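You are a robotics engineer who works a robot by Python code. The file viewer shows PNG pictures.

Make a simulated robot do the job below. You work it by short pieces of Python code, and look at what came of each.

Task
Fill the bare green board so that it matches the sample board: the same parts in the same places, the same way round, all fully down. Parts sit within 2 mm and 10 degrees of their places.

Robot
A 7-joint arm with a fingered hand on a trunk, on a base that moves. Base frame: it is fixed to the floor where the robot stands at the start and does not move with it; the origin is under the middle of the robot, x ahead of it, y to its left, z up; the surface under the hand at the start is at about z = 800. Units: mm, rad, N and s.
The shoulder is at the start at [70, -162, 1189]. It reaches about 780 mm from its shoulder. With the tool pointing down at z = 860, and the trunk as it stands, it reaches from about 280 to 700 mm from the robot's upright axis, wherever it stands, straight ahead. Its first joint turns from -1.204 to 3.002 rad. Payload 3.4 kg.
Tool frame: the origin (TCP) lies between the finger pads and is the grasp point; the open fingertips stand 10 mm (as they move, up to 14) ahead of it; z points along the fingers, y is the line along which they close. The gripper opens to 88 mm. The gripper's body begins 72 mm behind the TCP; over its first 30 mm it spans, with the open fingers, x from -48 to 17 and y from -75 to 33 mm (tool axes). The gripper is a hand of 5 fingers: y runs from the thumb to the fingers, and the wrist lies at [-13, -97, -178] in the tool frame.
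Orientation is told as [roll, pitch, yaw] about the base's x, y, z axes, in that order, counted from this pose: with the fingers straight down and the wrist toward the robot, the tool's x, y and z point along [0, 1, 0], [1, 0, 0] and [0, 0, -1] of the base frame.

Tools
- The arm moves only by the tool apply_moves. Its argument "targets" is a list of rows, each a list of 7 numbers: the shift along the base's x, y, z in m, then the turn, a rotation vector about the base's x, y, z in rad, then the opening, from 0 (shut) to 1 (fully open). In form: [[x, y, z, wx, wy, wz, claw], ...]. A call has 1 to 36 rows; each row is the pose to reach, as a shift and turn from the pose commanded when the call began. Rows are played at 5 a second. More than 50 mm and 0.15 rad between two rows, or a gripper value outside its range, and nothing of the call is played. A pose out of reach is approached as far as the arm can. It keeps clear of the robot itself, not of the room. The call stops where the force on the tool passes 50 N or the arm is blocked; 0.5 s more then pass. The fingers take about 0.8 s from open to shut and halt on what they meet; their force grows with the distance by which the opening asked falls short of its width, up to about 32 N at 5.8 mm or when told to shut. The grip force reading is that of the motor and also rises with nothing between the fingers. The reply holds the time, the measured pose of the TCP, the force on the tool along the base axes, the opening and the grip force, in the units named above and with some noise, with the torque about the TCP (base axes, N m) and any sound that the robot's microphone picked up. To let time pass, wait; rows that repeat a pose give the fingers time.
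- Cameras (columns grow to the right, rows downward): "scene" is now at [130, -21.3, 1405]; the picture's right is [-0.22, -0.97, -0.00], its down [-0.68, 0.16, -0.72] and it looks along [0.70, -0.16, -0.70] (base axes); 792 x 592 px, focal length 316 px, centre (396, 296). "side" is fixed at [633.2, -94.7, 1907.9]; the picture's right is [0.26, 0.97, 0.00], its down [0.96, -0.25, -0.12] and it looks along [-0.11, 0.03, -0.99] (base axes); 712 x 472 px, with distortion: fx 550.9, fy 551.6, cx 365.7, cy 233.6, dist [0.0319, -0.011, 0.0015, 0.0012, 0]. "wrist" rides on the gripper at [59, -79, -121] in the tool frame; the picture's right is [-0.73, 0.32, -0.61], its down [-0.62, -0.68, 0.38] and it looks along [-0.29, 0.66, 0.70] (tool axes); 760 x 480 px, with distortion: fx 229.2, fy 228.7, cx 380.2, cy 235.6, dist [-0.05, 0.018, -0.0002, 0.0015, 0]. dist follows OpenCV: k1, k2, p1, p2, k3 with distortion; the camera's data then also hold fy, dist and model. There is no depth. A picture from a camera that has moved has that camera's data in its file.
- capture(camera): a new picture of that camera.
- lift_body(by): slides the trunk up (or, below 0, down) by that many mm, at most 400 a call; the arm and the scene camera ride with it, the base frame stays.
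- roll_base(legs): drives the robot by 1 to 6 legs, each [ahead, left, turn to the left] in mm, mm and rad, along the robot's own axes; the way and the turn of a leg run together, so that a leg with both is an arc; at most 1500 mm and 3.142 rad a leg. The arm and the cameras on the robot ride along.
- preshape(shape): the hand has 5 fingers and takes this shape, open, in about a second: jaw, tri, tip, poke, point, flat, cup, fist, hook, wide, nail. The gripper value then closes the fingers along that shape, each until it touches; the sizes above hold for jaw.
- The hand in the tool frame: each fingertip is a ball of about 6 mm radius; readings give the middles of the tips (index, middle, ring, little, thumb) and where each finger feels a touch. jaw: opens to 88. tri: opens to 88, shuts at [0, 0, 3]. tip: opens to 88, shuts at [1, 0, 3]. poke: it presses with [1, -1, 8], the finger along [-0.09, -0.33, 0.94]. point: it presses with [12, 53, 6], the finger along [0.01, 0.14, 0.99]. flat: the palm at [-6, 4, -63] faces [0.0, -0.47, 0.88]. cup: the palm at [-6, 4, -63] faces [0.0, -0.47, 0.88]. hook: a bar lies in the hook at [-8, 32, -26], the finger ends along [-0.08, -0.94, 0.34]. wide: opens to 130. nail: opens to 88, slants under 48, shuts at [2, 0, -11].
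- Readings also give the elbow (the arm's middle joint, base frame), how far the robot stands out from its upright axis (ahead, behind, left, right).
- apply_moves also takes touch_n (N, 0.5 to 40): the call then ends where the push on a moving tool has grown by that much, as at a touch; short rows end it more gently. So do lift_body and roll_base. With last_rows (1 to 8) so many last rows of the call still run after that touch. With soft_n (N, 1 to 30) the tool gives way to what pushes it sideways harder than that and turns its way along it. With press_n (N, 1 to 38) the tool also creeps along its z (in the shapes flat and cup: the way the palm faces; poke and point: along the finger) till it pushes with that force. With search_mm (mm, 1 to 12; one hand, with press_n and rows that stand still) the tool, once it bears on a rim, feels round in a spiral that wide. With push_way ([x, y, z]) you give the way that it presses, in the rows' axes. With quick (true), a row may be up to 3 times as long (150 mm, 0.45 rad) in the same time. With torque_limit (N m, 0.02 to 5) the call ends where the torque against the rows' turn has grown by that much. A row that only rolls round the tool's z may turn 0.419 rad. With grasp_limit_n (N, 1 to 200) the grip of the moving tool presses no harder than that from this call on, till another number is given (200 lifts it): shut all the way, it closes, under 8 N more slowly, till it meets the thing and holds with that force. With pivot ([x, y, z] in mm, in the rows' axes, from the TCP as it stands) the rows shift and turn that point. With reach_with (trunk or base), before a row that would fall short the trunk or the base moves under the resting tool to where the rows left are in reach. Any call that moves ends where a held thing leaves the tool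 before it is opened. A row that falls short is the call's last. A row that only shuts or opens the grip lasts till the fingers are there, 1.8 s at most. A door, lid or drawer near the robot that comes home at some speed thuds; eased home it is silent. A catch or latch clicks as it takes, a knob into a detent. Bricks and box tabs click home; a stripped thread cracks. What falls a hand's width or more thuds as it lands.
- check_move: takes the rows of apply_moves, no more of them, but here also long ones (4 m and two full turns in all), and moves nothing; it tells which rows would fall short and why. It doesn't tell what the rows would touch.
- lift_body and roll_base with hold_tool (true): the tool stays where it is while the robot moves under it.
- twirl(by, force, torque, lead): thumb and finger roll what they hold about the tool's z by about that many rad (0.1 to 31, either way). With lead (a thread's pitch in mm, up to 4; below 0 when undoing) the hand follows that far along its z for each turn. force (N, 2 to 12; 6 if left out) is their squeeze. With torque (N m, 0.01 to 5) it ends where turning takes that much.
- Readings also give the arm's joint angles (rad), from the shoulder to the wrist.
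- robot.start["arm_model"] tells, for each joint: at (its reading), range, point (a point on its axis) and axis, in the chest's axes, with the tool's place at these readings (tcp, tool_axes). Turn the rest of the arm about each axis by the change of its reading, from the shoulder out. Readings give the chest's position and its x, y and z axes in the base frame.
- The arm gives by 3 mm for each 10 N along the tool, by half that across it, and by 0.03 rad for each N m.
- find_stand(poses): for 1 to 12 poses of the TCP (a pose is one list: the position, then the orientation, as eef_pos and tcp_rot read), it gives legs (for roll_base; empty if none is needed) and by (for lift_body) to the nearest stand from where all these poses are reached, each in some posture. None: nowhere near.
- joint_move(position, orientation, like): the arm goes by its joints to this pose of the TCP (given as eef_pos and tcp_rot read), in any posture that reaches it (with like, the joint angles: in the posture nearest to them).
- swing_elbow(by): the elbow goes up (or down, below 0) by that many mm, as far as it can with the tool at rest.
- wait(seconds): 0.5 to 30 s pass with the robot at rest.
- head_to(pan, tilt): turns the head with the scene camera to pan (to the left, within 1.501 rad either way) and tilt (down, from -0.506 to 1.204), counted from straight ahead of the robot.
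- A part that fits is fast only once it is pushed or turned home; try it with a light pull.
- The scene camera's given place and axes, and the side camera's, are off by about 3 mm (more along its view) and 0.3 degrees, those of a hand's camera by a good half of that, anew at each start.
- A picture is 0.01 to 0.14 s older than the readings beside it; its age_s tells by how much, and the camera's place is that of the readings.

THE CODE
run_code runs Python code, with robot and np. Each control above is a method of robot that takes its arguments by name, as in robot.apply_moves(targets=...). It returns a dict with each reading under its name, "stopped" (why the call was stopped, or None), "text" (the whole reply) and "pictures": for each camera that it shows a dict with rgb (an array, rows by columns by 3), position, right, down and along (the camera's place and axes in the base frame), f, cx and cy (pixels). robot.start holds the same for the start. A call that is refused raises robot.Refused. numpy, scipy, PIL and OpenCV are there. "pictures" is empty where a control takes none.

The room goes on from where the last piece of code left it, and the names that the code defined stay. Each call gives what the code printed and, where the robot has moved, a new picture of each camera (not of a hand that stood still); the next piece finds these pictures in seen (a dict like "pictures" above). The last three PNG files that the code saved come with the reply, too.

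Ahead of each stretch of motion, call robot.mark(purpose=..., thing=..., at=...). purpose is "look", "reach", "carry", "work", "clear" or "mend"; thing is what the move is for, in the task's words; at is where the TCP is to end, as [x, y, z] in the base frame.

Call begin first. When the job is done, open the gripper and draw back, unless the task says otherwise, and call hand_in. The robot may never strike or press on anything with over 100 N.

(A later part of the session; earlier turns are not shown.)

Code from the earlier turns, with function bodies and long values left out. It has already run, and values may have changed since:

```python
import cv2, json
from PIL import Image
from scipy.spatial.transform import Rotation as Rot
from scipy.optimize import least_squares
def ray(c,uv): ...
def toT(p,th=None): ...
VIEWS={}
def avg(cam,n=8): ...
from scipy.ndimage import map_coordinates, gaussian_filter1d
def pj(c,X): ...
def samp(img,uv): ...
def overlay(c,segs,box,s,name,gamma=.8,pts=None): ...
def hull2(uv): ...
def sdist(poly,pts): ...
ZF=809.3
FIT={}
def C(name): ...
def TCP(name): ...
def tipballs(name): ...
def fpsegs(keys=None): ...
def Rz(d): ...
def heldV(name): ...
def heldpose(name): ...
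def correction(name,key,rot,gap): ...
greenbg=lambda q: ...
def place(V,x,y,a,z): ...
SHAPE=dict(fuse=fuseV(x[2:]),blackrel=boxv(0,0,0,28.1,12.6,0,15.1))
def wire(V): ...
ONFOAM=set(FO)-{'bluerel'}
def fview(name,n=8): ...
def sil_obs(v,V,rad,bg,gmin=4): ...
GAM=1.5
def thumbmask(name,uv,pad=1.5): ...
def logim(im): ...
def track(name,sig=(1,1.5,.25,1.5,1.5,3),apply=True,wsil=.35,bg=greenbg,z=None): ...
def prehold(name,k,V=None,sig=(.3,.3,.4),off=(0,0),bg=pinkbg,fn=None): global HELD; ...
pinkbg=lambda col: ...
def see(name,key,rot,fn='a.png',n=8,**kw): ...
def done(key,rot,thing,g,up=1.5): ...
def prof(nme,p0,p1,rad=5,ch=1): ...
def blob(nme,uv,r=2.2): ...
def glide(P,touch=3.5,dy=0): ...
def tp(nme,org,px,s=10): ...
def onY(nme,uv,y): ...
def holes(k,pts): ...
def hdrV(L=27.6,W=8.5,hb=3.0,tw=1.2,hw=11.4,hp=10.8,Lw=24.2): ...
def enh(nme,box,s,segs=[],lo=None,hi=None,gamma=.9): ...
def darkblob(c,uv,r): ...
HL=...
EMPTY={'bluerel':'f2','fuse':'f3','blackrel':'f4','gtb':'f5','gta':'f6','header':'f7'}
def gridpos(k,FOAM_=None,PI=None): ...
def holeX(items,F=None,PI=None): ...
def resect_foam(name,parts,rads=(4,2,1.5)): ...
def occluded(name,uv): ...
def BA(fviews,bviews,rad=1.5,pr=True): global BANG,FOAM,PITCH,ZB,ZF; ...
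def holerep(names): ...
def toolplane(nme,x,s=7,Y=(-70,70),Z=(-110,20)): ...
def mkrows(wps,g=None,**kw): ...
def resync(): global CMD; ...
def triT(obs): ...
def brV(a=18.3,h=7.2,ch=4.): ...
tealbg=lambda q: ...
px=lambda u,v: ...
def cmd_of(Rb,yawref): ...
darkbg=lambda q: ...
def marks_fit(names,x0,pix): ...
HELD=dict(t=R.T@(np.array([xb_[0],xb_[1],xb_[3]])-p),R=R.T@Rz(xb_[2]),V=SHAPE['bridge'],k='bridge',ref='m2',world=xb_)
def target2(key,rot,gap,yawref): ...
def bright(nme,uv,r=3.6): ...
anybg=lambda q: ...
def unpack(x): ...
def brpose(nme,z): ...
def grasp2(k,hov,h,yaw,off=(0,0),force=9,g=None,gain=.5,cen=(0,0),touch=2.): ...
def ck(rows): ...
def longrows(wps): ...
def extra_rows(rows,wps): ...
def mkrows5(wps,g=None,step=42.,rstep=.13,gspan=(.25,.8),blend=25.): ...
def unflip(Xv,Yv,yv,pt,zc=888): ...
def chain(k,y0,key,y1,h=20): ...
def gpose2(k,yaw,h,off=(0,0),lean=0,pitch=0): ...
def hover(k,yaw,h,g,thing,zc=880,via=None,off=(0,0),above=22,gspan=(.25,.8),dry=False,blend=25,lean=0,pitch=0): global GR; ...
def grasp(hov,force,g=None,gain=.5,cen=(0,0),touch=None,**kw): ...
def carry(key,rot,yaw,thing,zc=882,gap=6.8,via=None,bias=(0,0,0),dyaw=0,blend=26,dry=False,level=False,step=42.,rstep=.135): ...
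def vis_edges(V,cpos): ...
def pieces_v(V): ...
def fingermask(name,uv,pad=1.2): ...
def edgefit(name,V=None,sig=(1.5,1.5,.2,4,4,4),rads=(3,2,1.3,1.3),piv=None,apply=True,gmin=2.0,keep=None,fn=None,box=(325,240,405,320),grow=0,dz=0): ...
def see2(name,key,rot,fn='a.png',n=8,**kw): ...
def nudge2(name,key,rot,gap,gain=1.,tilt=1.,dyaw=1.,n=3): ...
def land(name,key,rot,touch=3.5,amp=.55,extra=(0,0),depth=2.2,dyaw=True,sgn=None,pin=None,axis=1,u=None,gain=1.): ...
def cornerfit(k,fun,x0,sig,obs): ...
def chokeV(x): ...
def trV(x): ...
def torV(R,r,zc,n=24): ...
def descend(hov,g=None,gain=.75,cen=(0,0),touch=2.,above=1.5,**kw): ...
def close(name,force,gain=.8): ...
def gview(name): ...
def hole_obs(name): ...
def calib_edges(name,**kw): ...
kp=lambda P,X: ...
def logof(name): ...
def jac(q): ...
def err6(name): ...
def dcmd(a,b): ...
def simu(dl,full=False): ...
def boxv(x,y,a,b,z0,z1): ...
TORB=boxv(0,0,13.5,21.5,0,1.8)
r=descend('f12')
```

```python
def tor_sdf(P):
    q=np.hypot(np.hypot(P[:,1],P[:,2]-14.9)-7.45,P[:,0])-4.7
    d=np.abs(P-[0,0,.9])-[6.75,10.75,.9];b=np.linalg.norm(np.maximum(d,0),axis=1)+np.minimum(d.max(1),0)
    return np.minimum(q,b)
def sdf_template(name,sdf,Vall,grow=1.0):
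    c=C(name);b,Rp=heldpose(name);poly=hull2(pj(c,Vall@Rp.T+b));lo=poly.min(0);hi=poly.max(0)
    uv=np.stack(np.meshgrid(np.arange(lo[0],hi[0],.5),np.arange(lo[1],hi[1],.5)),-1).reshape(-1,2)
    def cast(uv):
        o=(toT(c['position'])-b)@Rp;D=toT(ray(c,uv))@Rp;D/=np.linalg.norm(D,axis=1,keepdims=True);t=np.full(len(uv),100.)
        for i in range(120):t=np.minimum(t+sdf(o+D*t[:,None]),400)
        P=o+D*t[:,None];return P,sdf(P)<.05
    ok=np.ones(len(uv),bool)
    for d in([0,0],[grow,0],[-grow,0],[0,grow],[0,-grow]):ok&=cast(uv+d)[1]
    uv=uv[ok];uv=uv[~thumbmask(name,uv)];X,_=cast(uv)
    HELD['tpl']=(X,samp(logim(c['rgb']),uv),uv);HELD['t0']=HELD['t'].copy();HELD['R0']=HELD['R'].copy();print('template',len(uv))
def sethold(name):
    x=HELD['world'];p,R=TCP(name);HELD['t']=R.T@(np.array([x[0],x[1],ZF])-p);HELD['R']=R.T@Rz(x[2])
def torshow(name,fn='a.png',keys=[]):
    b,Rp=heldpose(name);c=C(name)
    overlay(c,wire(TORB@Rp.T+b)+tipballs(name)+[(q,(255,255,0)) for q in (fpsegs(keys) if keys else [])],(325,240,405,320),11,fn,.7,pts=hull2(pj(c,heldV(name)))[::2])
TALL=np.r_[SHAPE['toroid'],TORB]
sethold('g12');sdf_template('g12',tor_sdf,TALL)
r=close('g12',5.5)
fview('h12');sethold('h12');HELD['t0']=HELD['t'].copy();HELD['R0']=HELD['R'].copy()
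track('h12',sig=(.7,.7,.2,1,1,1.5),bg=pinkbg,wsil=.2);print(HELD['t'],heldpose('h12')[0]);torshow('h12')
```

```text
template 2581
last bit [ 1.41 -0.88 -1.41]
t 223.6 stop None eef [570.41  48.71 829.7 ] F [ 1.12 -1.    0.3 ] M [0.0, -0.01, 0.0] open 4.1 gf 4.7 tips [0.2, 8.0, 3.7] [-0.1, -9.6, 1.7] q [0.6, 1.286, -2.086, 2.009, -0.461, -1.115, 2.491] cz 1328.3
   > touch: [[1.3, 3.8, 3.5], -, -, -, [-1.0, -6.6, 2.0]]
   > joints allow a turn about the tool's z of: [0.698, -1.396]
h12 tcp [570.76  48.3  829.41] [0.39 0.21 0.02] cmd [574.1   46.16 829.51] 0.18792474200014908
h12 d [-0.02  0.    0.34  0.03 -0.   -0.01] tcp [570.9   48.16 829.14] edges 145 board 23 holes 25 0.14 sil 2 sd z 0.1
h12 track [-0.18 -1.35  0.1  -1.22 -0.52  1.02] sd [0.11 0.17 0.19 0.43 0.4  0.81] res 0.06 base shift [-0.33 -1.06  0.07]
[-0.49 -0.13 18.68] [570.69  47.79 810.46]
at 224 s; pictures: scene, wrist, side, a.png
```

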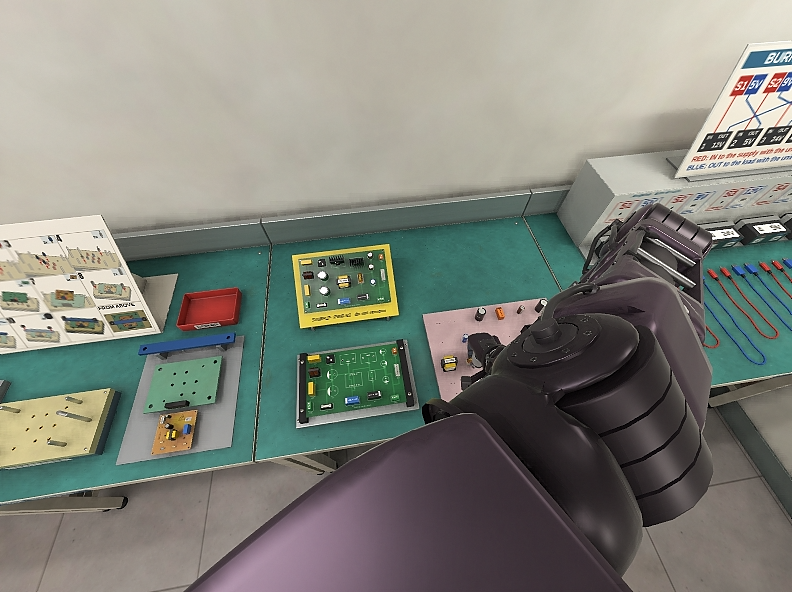

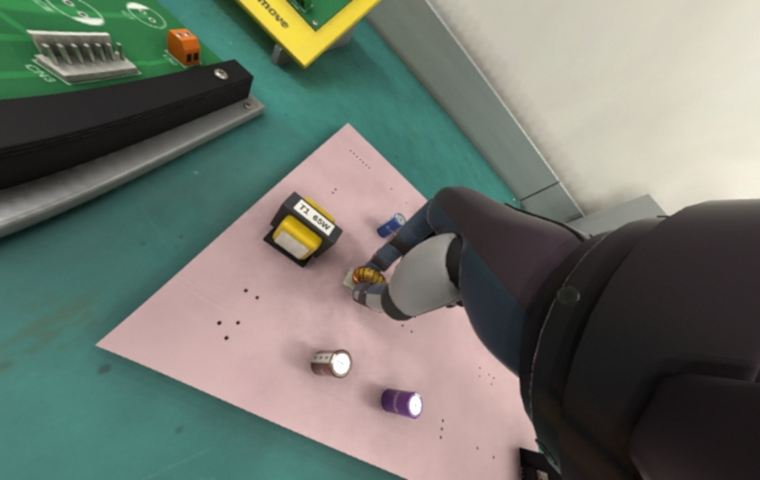

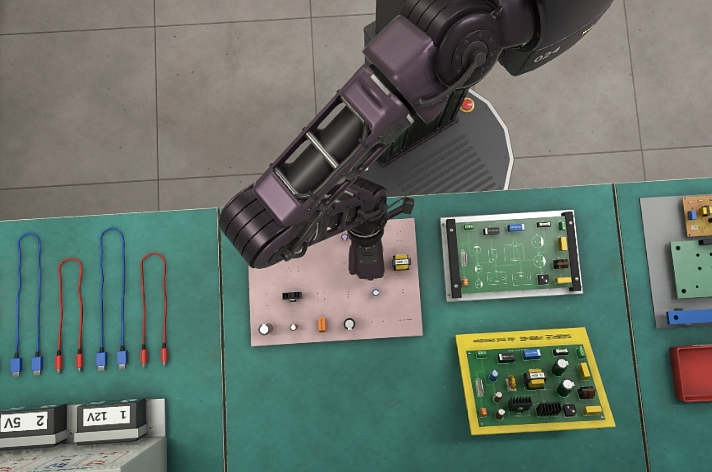

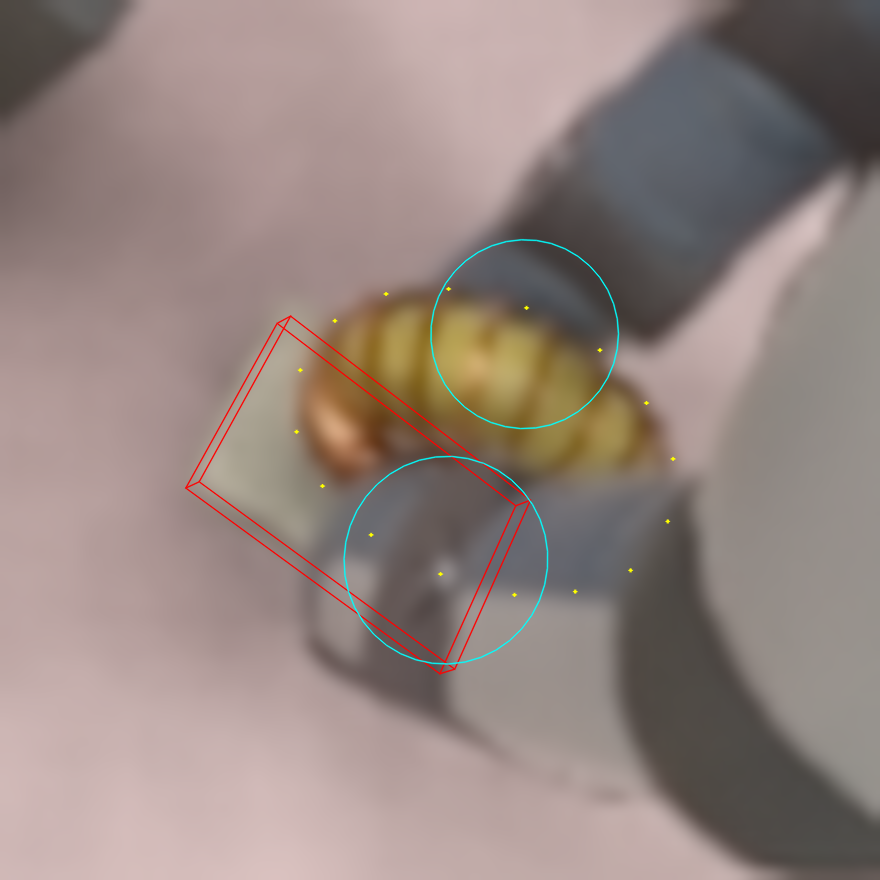

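```python
HELD['t']=HELD['t0']+[-.18,-1.2,0];HELD['R']=HELD['R0'].copy();HELD['t0']=HELD['t'].copy();ONFOAM.discard('toroid')
r=carry('TO',90,90,'toroid',gap=7,zc=882)
if r:
    see('b57','TO',90,fn=None,wsil=.3);torshow('b57',keys=['TO'])
```

```text
18 every row is in reach lean [-0.24  0.38 -0.  ]
t 227.5 stop None eef [565.88 283.68 848.5 ] F [ 0.45 -0.73  1.7 ] M [0.01, -0.03, 0.01] open 6.0 gf 5.2 tips [0.2, 8.0, 3.7] [-0.1, -9.6, 1.7] q [1.126, 0.922, -2.244, 1.906, -0.094, -0.278, 1.138] cz 1328.0
   > touch: [[0.9, 5.0, 4.1], -, -, -, [0.6, -5.3, 2.0]]
   > joints allow a turn about the tool's z of: [1.222, -4.014]
b57 tcp [567.68 284.2  848.98] [ 0.65  0.19 89.66] cmd [568.93 282.66 849.83] 89.96022093583429
b57 d [-0.63 -0.44  0.02 -0.04  0.03  0.02] n 122 med 0.096 tcp [566.83 284.38 848.74]
b57 track [-0.35  0.89 -0.03  1.63 -0.23  1.2 ] sd [0.16 0.25 0.24 0.59 0.63 1.39] res 0.095 base shift [-0.4   0.48 -0.05]
b57 base off [-1.8   2.21  5.95] turn needed (deg) [ 1.59 -0.07  1.43]
arm err [-2.11  1.72 -1.09 -0.25]
Traceback (most recent call last):
  File "code169", line 4, in <module>
    see('b57','TO',90,fn=None,wsil=.3);torshow('b57',keys=['TO'])
                                       ~~~~~~~^^^^^^^^^^^^^^^^^^^
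  File "code168", line 20, in torshow
    overlay(c,wire(TORB@Rp.T+b)+tipballs(name)+[(q,(255,255,0)) for q in (fpsegs(keys) if keys else [])],(325,240,405,320),11,fn,.7,pts=hull2(pj(c,heldV(name)))[::2])
                                                                          ~~~~~~^^^^^^
  File "code27", line 47, in fpsegs
    p=FP[k];o.append(wire(cylv(*p,ZB,ZB))[0] if len(p)==3 else wire(boxv(p[0],p[1],BANG,p[2],p[3],ZB,ZB))[0])
                                                                    ~~~~^^^^^^^^^^^^^^^^^^^^^^^^^^^^^^^^
TypeError: boxv() takes 6 positional arguments but 7 were given
at 228 s; pictures: scene, wrist, side
```

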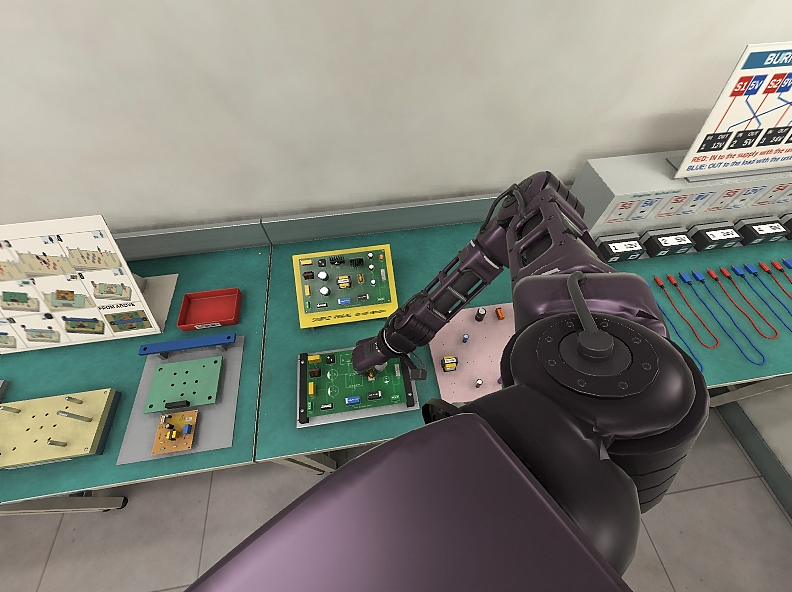

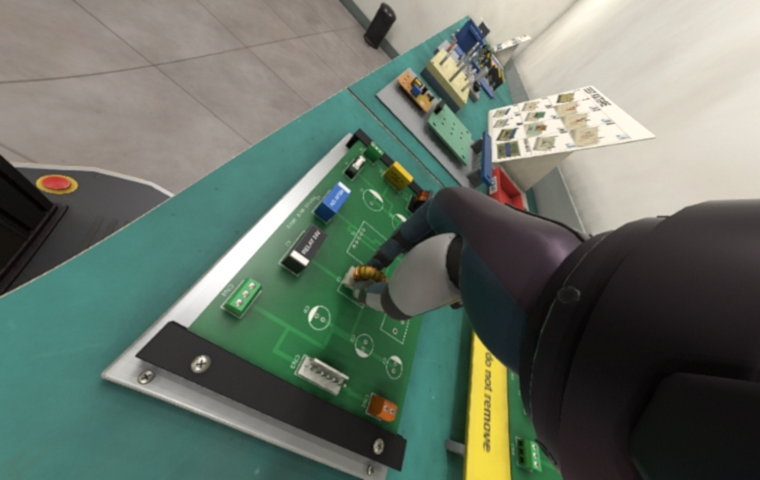

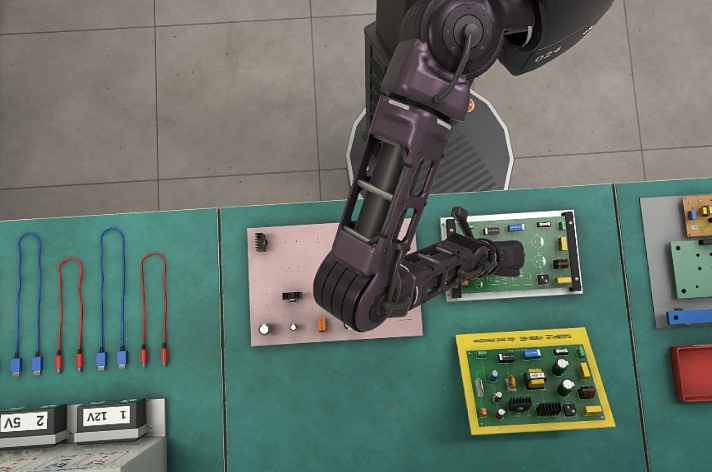

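```python
def boxv(x,y,a,l,w,z0,z1):return place(np.array([[u*l/2,v*w/2,z] for z in(z0,z1) for u,v in((-1,-1),(1,-1),(1,1),(-1,1))]),x,y,a,0)
print(SHAPE['trafo'])
torshow('b57',keys=['TO'])
```

```text
[[ -5.55 -17.52   3.2 ]
 [  5.55 -17.52   3.2 ]
 [  5.55  17.52   3.2 ]
 [ -5.55  17.52   3.2 ]
 [ -5.55 -17.52  30.5 ]
 [  5.55 -17.52  30.5 ]
 [  5.55  17.52  30.5 ]
 [ -5.55  17.52  30.5 ]
 [-14.55 -14.5    0.  ]
 [ 14.55 -14.5    0.  ]
 [ 14.55  14.5    0.  ]
 [-14.55  14.5    0.  ]
 [-14.55 -14.5    3.2 ]
 [ 14.55 -14.5    3.2 ]
 [ 14.55  14.5    3.2 ]
 [-14.55  14.5    3.2 ]
 [-12.5  -11.     5.  ]
 [ 12.5  -11.     5.  ]
 [ 12.5   11.     5.  ]
 [-12.5   11.     5.  ]
 [-12.5  -11.    26.3 ]
 [ 12.5  -11.    26.3 ]
 [ 12.5   11.    26.3 ]
 [-12.5   11.    26.3 ]]
at 228 s; pictures: a.png
```

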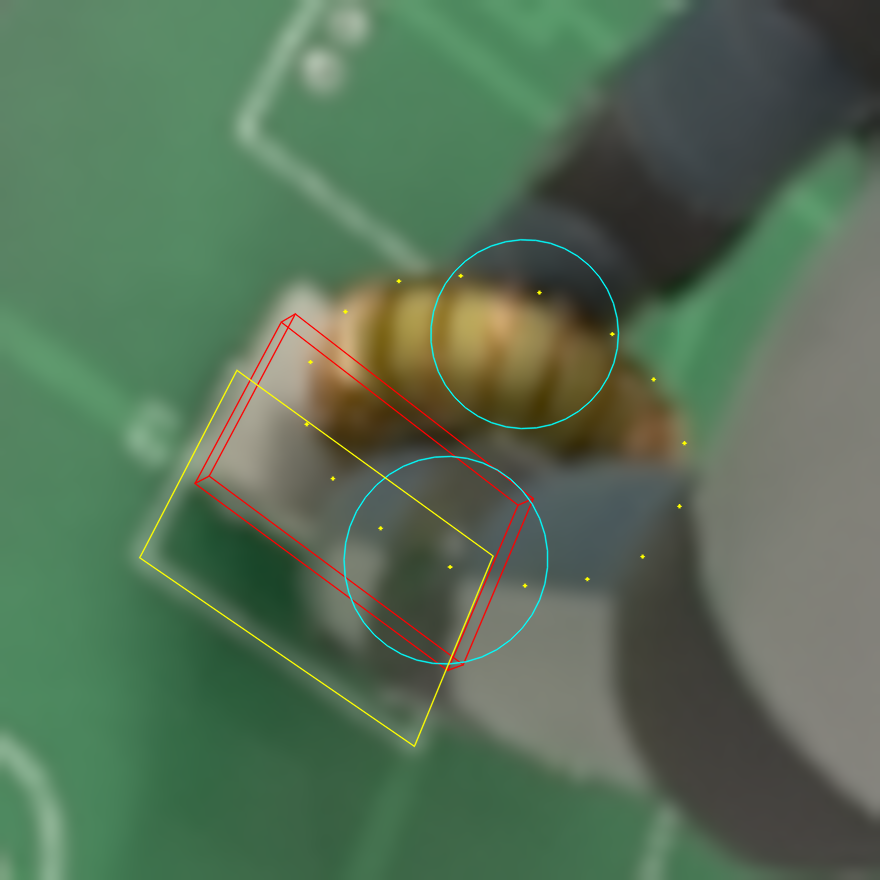

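```python
ims=[]
for n in['g12','h12','b57']:
    c=C(n);im=c['rgb'][255:300,335:395].astype(np.float32);im=cv2.resize(im,None,fx=12,fy=12,interpolation=cv2.INTER_LANCZOS4)
    lo,hi=np.percentile(im,[1,99]);a=np.clip((im-lo)/(hi-lo),0,1)
    rg=np.log(np.clip(im[...,0],1,None)/np.clip(im[...,1],1,None));l,h=(-.05,.25) if n!='b57' else(-.6,.2);b=np.clip((rg-l)/(h-l),0,1)
    ims.append(np.hstack([a,np.dstack([b]*3)]))
Image.fromarray((np.vstack(ims)*255).astype(np.uint8)).save('a.png')
```

```text
at 228 s; pictures: a.png
```

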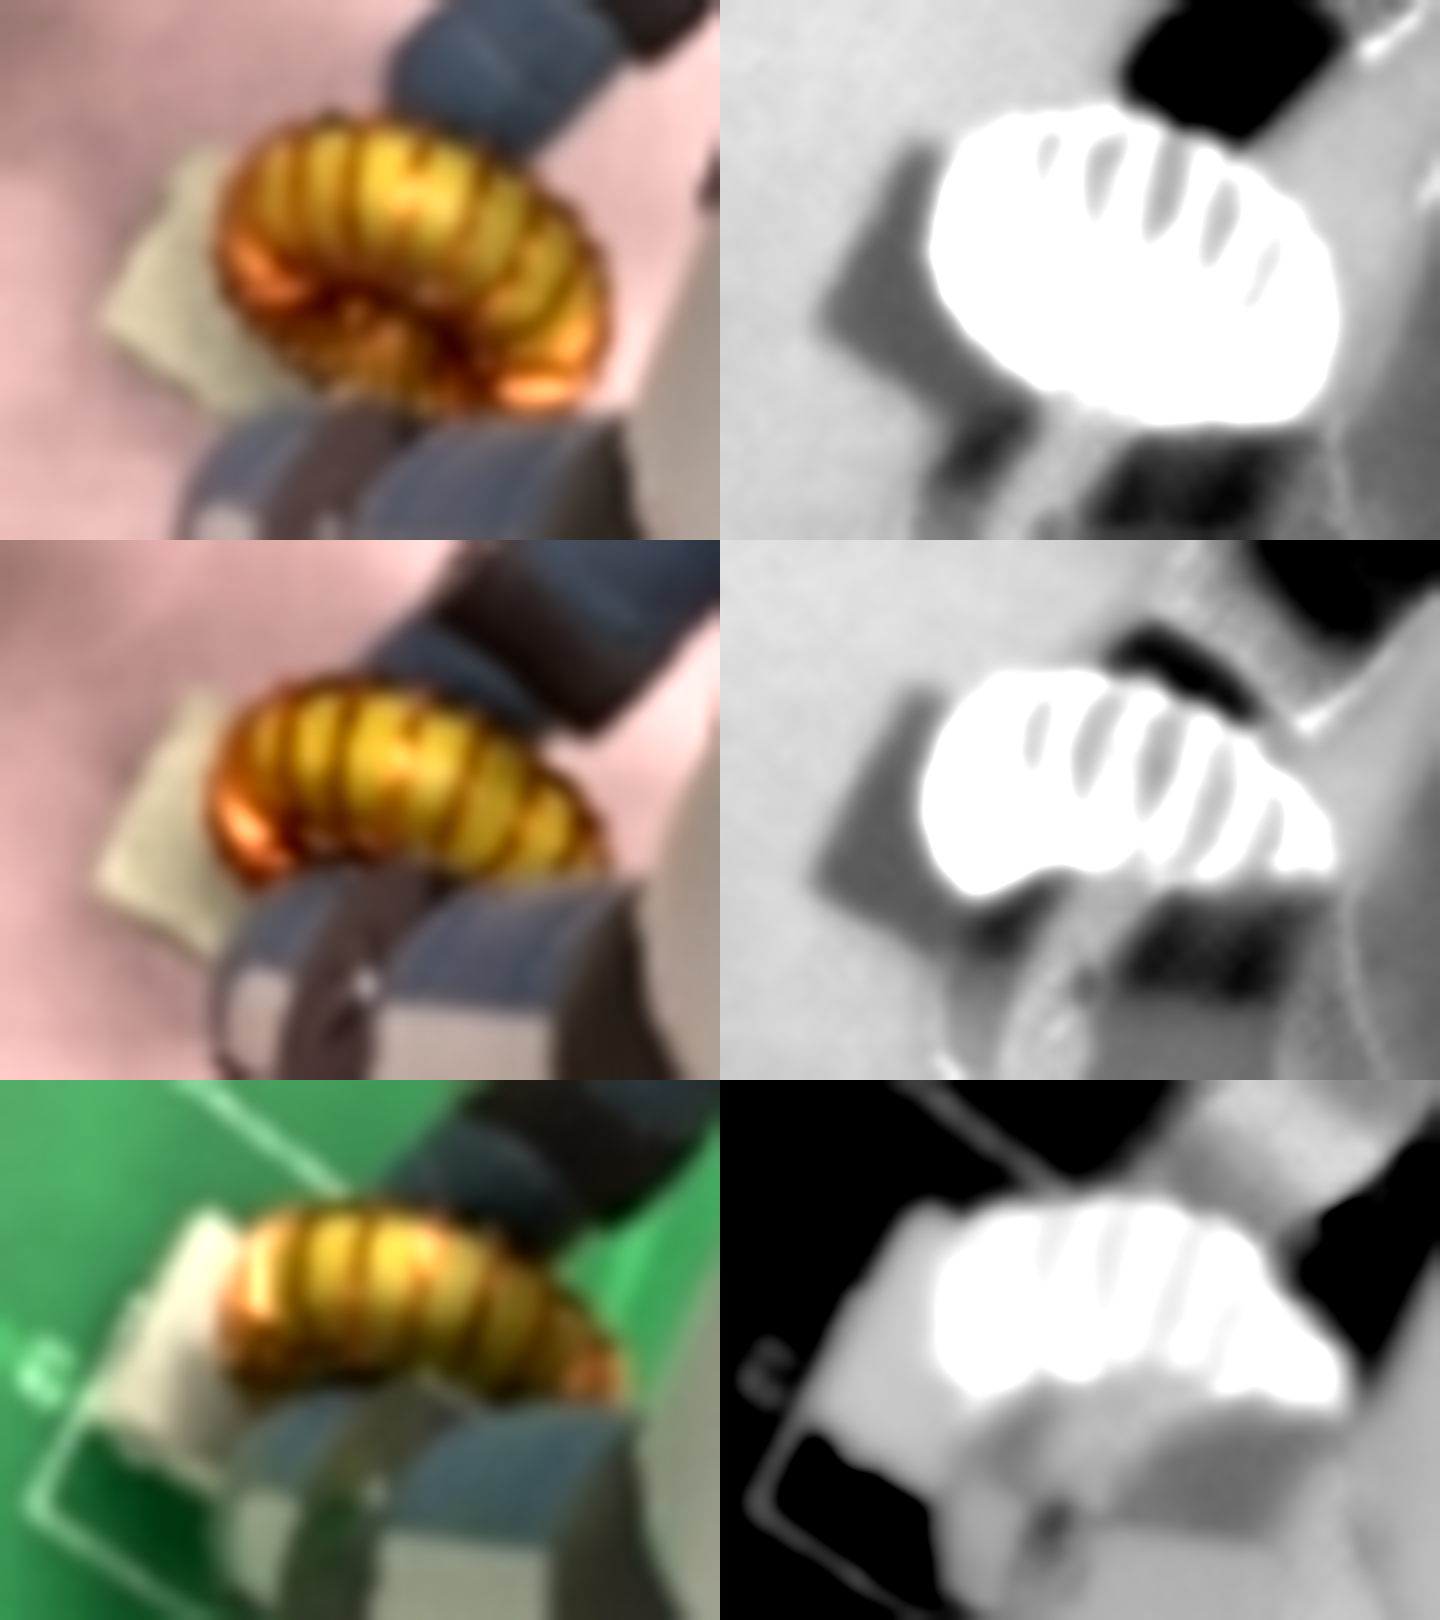

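```python
def chroma_edges(name,poly,rad,f,ok_fn,step=.8,corner=1.5):
    c=C(name);d=np.roll(poly,-1,0)-poly;l=np.linalg.norm(d,axis=1);cum=np.r_[0,np.cumsum(l)]
    ss=np.arange(.3,cum[-1],step);i=np.searchsorted(cum,ss)-1;u=ss-cum[i];t=d[i]/l[i,None];uv=poly[i]+t*u[:,None];n=np.c_[t[:,1],-t[:,0]]
    keep=(u>corner)&(l[i]-u>corner) if corner else np.ones(len(u),bool)
    s=np.arange(-rad-2,rad+2.01,.25);pr=samp(c['rgb'],uv[:,None]+s[None,:,None]*n[:,None]);pl=(np.clip(pr,1,255)/255)**GAM
    g=f(gaussian_filter1d(pl,1.5,axis=1,order=1,mode='nearest'),pl);g2=g.copy();g2[:,:8]=-9;g2[:,-8:]=-9;j=g2.argmax(1);a=np.arange(len(j))
    den=g[a,j-1]-2*g[a,j]+g[a,j+1];P=uv+(s[j]+.25*np.clip(.5*(g[a,j-1]-g[a,j+1])/np.minimum(den,-1e-9),-1,1))[:,None]*n
    ok=keep&(j>8)&(j<len(s)-9)&ok_fn(P);return P[ok]
def torfit(name,bg,f,sig=(.7,1,.3,5,5,4),size=False,apply=True,fn=None,extra=None):
    c=C(name);p,R=TCP(name);t0,R0=HELD['t'].copy(),HELD['R'].copy();piv=t0+R0@[0,0,14.9];sig=np.array(sig,float)
    def pose(x):D=Rot.from_rotvec(np.radians(x[3:6])).as_matrix();return D@(t0-piv)+piv+x[:3],D@R0
    def W(x,P):t,Rp=pose(x);return (P@Rp.T+t)@R.T+p
    B=lambda x:boxv(0,0,0,TBS[0]+(x[6] if size else 0),TBS[1]+(x[7] if size else 0),0,1.8)
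    x=np.zeros(8)
    for rad in(3,2,1.5):
        ring=hull2(pj(c,W(x,HELD['V'])));P1=sil_obs(name,W(x,HELD['V']),min(rad,2),bg);P1=P1[~thumbmask(name,P1)]
        P2=chroma_edges(name,hull2(pj(c,W(x,B(x)))),rad,f,lambda P:(sdist(ring,P)>1.8)&~thumbmask(name,P,2.5)&(extra(P) if extra else True))
        def res(x):
            e=np.r_[sdist(hull2(pj(c,W(x,HELD['V']))),P1)/.5,sdist(hull2(pj(c,W(x,B(x)))),P2)/.3]
            return np.r_[np.sign(e)*np.sqrt(np.log1p(e*e))*.6,x[:6]/sig,x[6:]/2]
        sol=least_squares(res,x,diff_step=None);x=sol.x
    t,Rp=pose(x);print(name,x,'sd',np.sqrt(np.diag(np.linalg.inv(sol.jac.T@sol.jac)))[:6],len(P1),len(P2),'base shift',t-t0)
    if apply:HELD['t'],HELD['R']=t,Rp
    if fn:overlay(c,wire(W(x,B(x)))+[np.array(q) for q in []],(330,250,400,305),14,fn,.7,pts=np.r_[P1,P2])
    return x
TBS=[13.5,21.5];sv=dict(HELD)
fp=lambda d,pl:(d[...,0]-d[...,1]*pl[...,0].mean(1,keepdims=True)/pl[...,1].mean(1,keepdims=True))
fg=lambda d,pl:-d[...,0]
for n in['f12','g12']:
    sethold(n);torfit(n,pinkbg,fp,sig=(.05,.05,.05,.1,.1,.1),size=True,apply=False,fn='b.png')
HELD.update(sv);torfit('b57',greenbg,fg,apply=False,fn='a.png')
```

```text
f12 [ 0.    0.01 -0.   -0.    0.    0.   -1.34 -0.07] sd [0.05 0.05 0.05 0.1  0.1  0.1 ] 48 37 base shift [ 0.    0.01 -0.  ]
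g12 [ 0.01  0.01 -0.   -0.    0.    0.01 -1.25 -0.28] sd [0.05 0.05 0.05 0.1  0.1  0.1 ] 20 27 base shift [ 0.01  0.01 -0.  ]
b57 [ 0.37 -0.19  0.03 -3.57  2.12  2.18  0.    0.  ] sd [0.3  0.49 0.3  2.73 1.58 1.6 ] 7 32 base shift [0.92 0.74 0.02]
at 228 s; pictures: b.png, a.png
```

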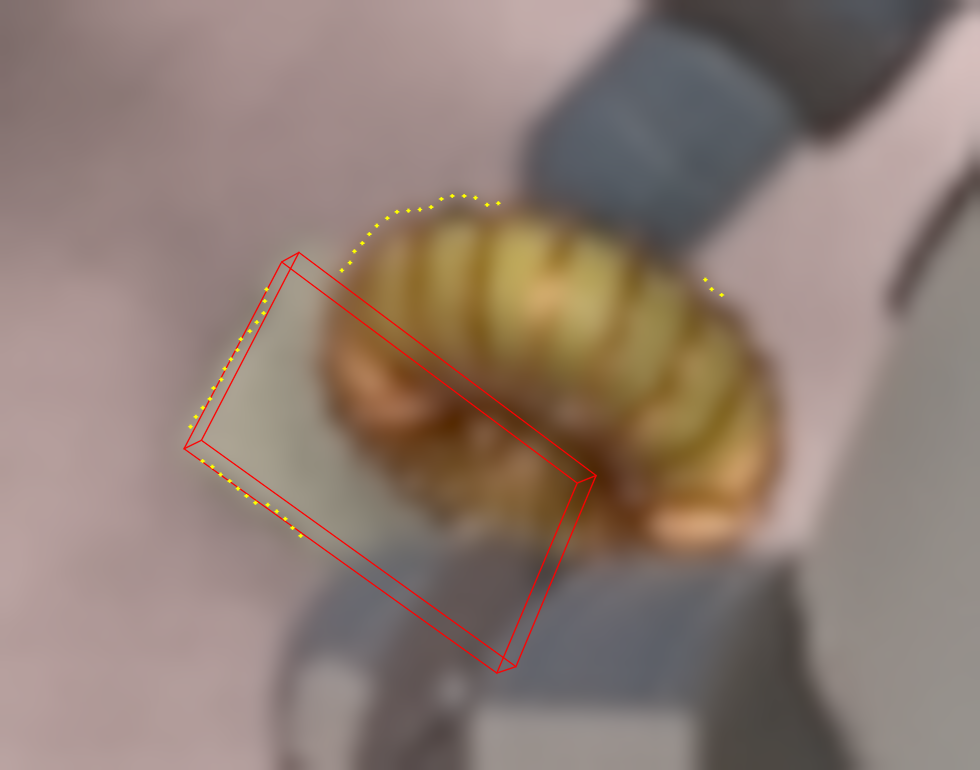

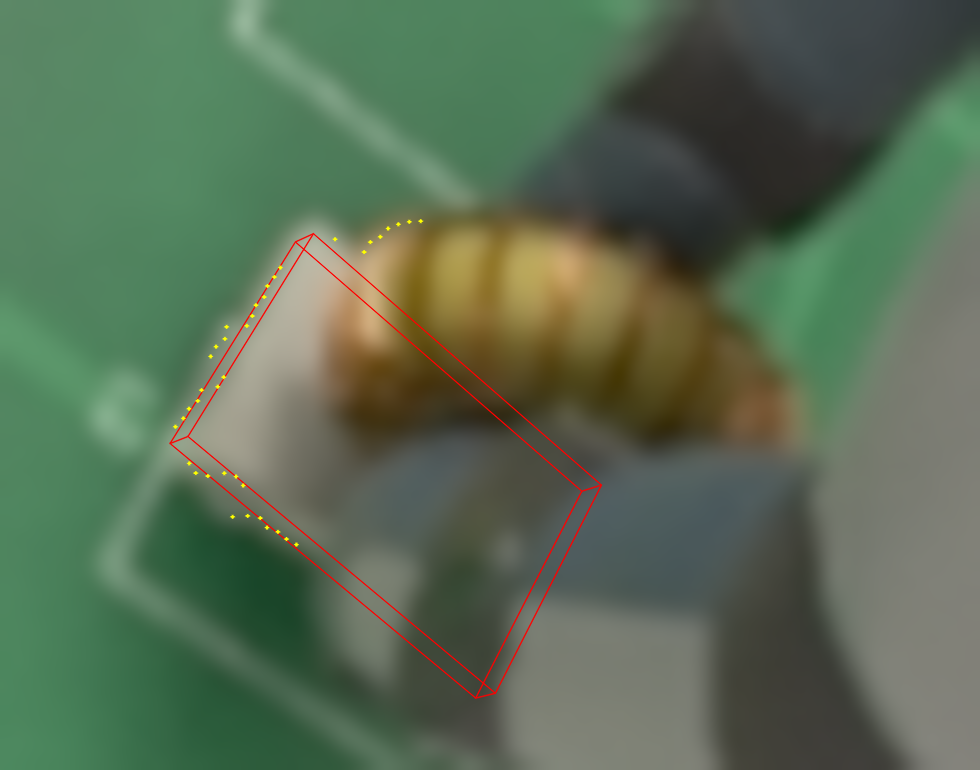

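```python
TBS=[12.6,21.3]
x=torfit('b57',greenbg,fg,sig=(.5,.7,.2,2,2,2),apply=True);print(HELD['t']);correction('b57','TO',90,0)
sdf_template('b57',tor_sdf,TALL)
nudge2('b57','TO',90,5.3,gain=.9,tilt=.5,dyaw=.5)
see('b58','TO',90,fn=None,wsil=0,sig=(.3,.3,.1,.7,.7,1));torfit('b58',greenbg,fg,sig=(.5,.7,.2,2,2,2),apply=False,fn='a.png');torshow('b58','b.png',keys=['TO'])
```

```text
b57 [ 0.42  0.05  0.02 -0.66  1.76  0.98  0.    0.  ] sd [0.22 0.33 0.2  1.57 1.19 1.52] 8 28 base shift [0.88 0.22 0.02]
[ 0.14  0.43 18.58]
b57 base off [-2.68  2.44  5.94] turn needed (deg) [ 0.95 -1.85  2.4 ]
template 1906
shift [ 2.2  -2.31 -0.64] turn [ 0.47 -0.92  1.2 ]
t 228.4 stop None eef [568.37 281.94 848.6 ] F [-0.16  0.78 -0.1 ] M [-0.01, 0.01, 0.04] open 6.0 gf 5.1 tips [0.2, 8.0, 3.7] [-0.1, -9.6, 1.7] q [1.129, 0.925, -2.248, 1.901, -0.106, -0.265, 1.121] cz 1328.0
   > touch: [[0.9, 4.8, 4.0], -, -, -, [-0.1, -4.9, 2.0]]
   > joints allow a turn about the tool's z of: [1.222, -4.014]
b58 tcp [568.24 281.65 847.39] [-0.17 -0.02 91.15] cmd [571.13 280.35 849.2 ] 91.16150925625925
b58 d [ 1.07 -0.5  -0.14  0.02 -0.04 -0.05] n 126 med 0.108 tcp [568.75 282.25 848.37]
b58 track [-0.04 -0.05  0.03 -0.   -0.06  0.49] sd [0.04 0.07 0.09 0.15 0.12 0.29] res 0.02 base shift [-0.06 -0.04  0.03]
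b58 base off [-0.44  0.33  5.54] turn needed (deg) [ 0.71 -0.94  1.52]
arm err [-2.38  1.89 -0.82 -0.07]
b58 [-0.06  0.2  -0.01  0.05 -0.61 -0.15  0.    0.  ] sd [0.22 0.31 0.2  1.58 1.13 1.31] 8 29 base shift [-0.22  0.19 -0.01]
at 228 s; pictures: scene, wrist, side, a.png, b.png
```

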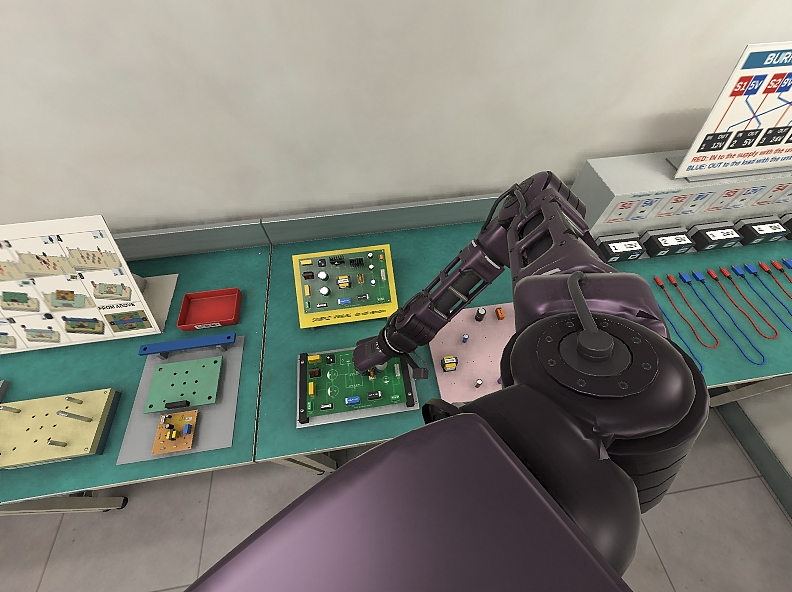

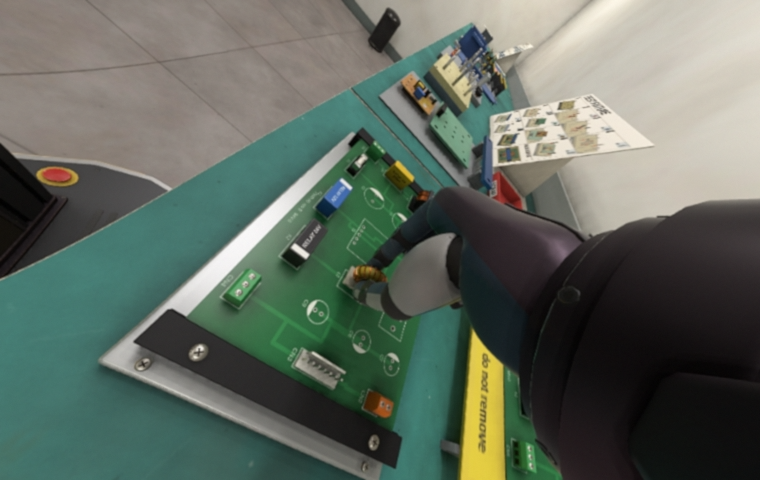

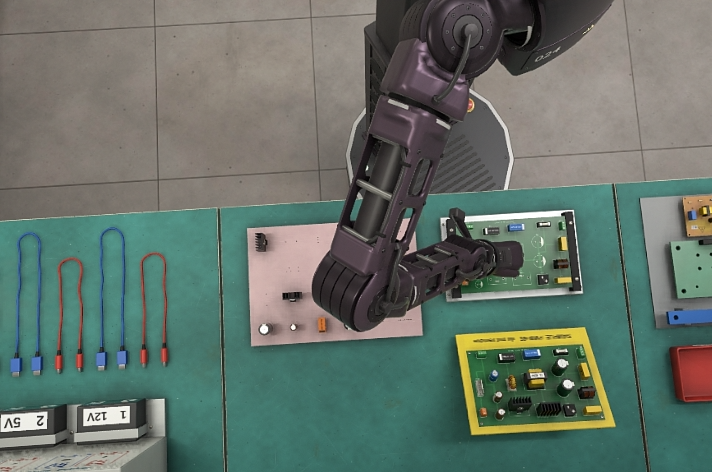

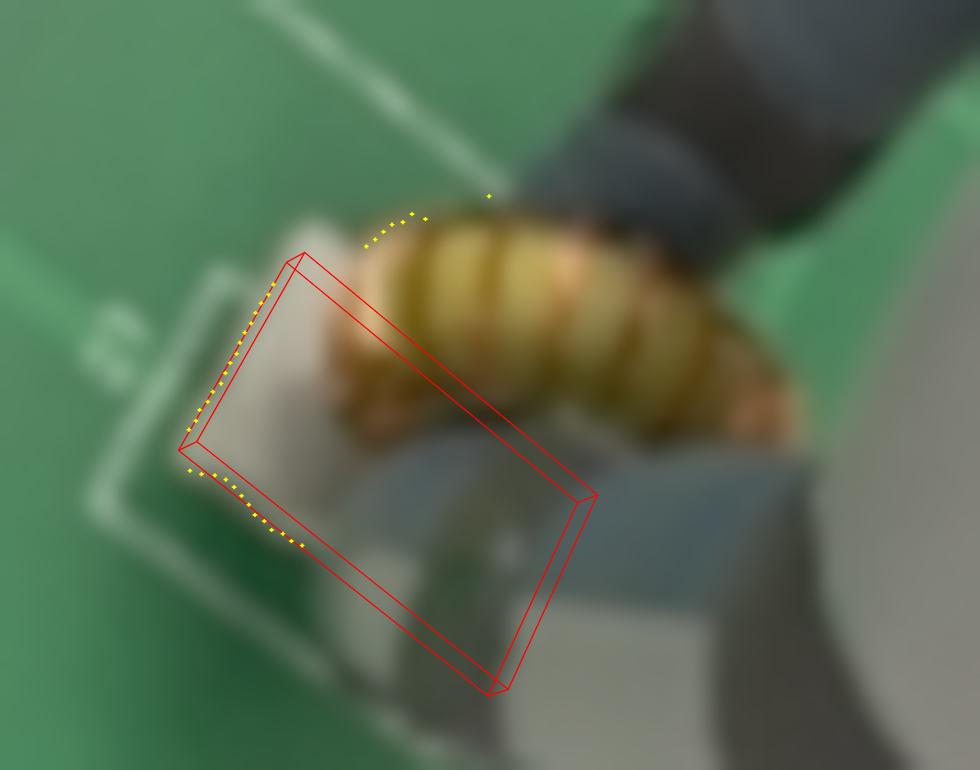

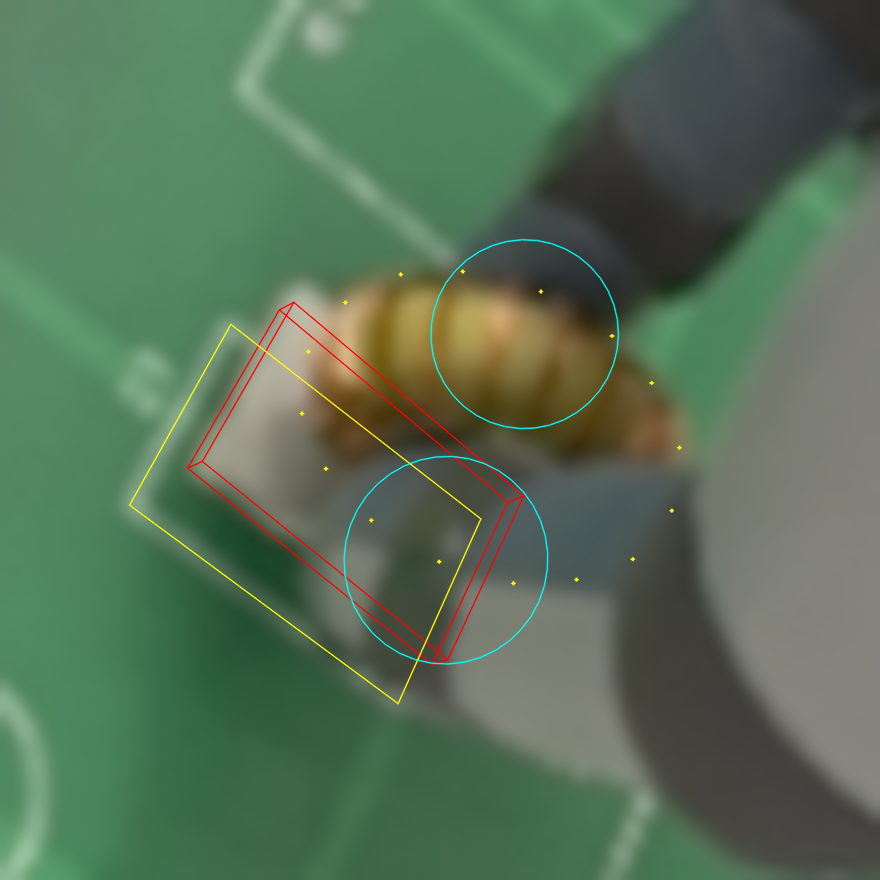

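```python
HELD['t']=HELD['t']+[-.2,.45,0];sdf_template('b58',tor_sdf,TALL)
r=land('b58','TO',90,touch=3,amp=.55,axis=1)
see('b59','TO',90,fn=None,wsil=0,sig=(.5,.7,.3,1.5,1.5,2));torshow('b59','a.png',keys=['TO'])
```

```text
template 1901
pins off [-0.3   0.75  5.54] dyaw 1.52 shift [ 0.32 -0.75] sweep dir [ 0.02 -1.  ]
t 230.7 stop None eef [568.14 281.07 841.4 ] F [0.65 1.35 1.3 ] M [0.0, 0.02, -0.01] open 6.1 gf 5.1 tips [0.2, 8.0, 3.7] [-0.1, -9.6, 1.7] q [1.11, 0.916, -2.239, 1.866, -0.119, -0.229, 1.11] cz 1328.1
   > touch: [[1.6, 5.3, 4.3], -, -, -, [0.0, -5.0, 2.1]]
   > joints allow a turn about the tool's z of: [1.396, -3.84]
b59 tcp [569.18 280.7  840.5 ] [-0.12  0.02 92.63] cmd [571.45 279.49 841.45] 92.6847755623448
b59 d [ 1.12 -0.81 -0.23 -0.02 -0.04 -0.05] n 104 med 0.083 tcp [569.41 281.55 841.72]
b59 track [ 0.01  0.07  0.12 -0.16 -0.31  1.84] sd [0.11 0.2  0.27 0.4  0.29 0.7 ] res 0.045 base shift [-0.09  0.1   0.12]
b59 base off [ 0.46  0.2  -1.23] turn needed (deg) [ 0.53 -0.71  1.87]
arm err [-2.04  2.06  0.27 -0.1 ]
at 231 s; pictures: scene, wrist, side, a.png
```

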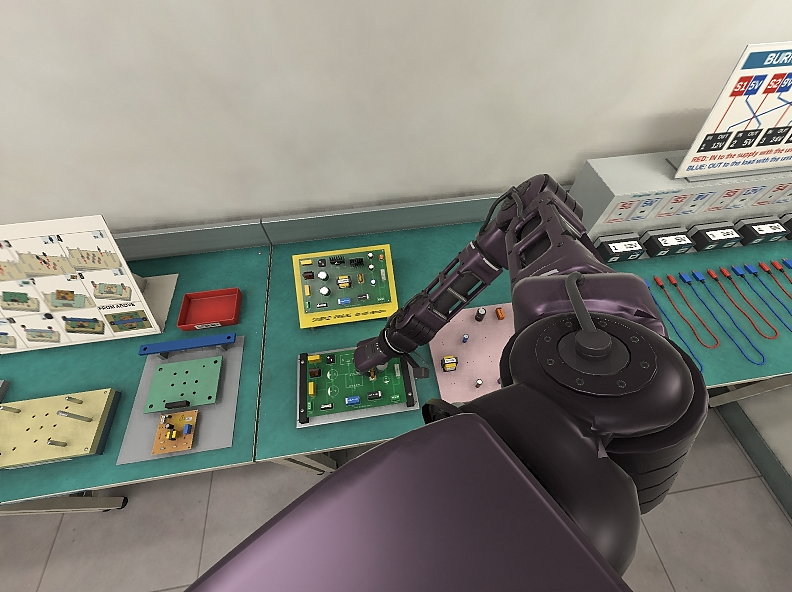

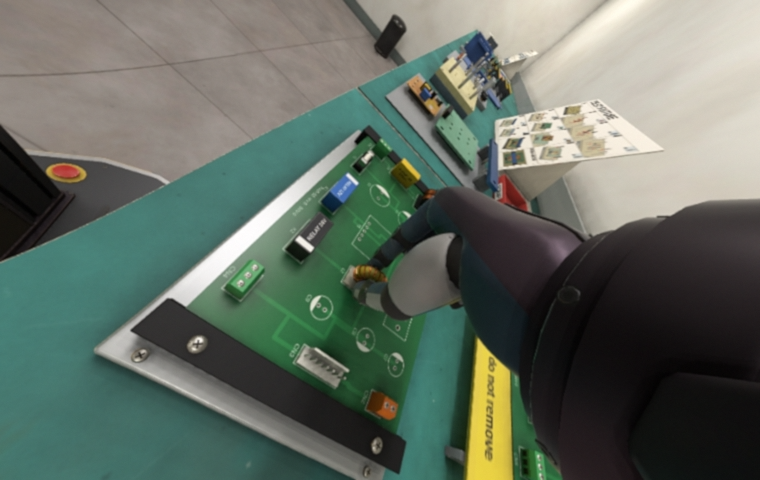

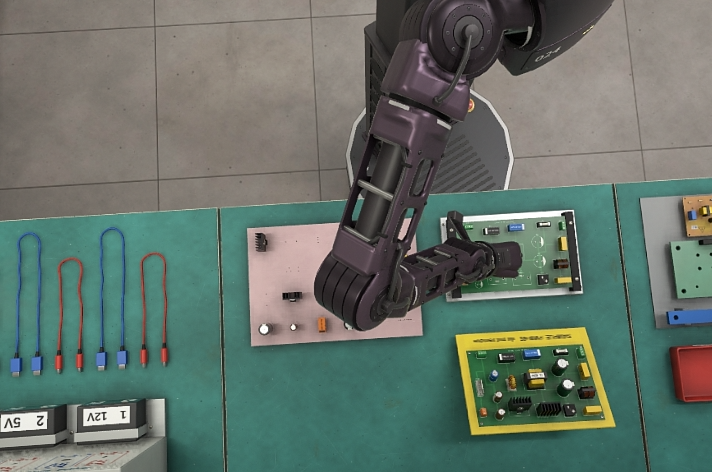

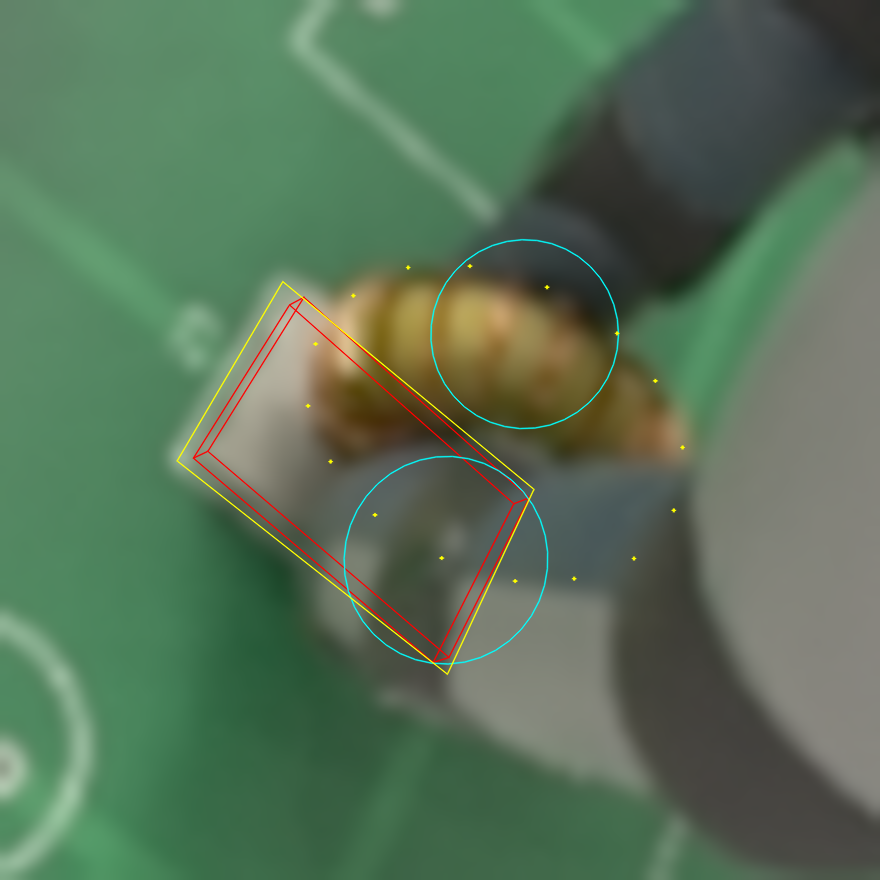

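```python
HELD['V']=TALL;done('TO',90,'toroid',.19,up=2.5);EMPTY['toroid']='f13';HL['toroid']=[(0,7.5),(0,-7.5)]
print(chain('trafo',90,'TR',90,30))
r=hover('trafo',90,30,.5,'transformer',zc=888)
if r:
    fview('f13');prehold('f13','trafo',sig=(.05,.05,.1),fn='a.png')
    Image.fromarray(np.clip(C('f13')['rgb'],0,255).astype(np.uint8)).resize((1520,960),Image.LANCZOS).save('b.png')
```

```text
t 231.3 stop None eef [568.45 280.01 842.6 ] F [ 0.24 -0.67 -0.8 ] M [0.02, -0.02, -0.01] open 11.8 gf 0.0 tips [-0.6, 12.2, 4.1] [-0.5, -12.9, 1.3] q [1.114, 0.918, -2.243, 1.871, -0.117, -0.232, 1.108] cz 1328.0
   > joints allow a turn about the tool's z of: [1.396, -3.84]
OK
8 every row is in reach
t 234.1 stop None eef [567.32 104.49 862.1 ] F [ 1.08  0.22 -1.3 ] M [0.0, -0.05, 0.03] open 43.3 gf 0.0 tips [0.2, 28.0, 2.8] [-0.2, -29.3, 2.1] q [0.915, 1.422, -2.103, 1.862, 0.012, 0.14, 0.672] cz 1328.6
   > joints allow a turn about the tool's z of: [0.0, -3.491]
f13 tcp [569.11 103.32 861.17] [ 0.12  0.08 90.  ] cmd [571.85 101.58 862.53] 90.18792474200018
f13 d [-0.13 -1.19  0.12 -0.13 -0.03 -0.01] tcp [568.16 104.47 861.59] edges 109 board 102 holes 18 0.13 sil 2 sd z 0.13
    f13:92/0.20
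off grid [-0.05  0.02 -0.04]
at 234 s; pictures: scene, wrist, side, a.png, b.png
```

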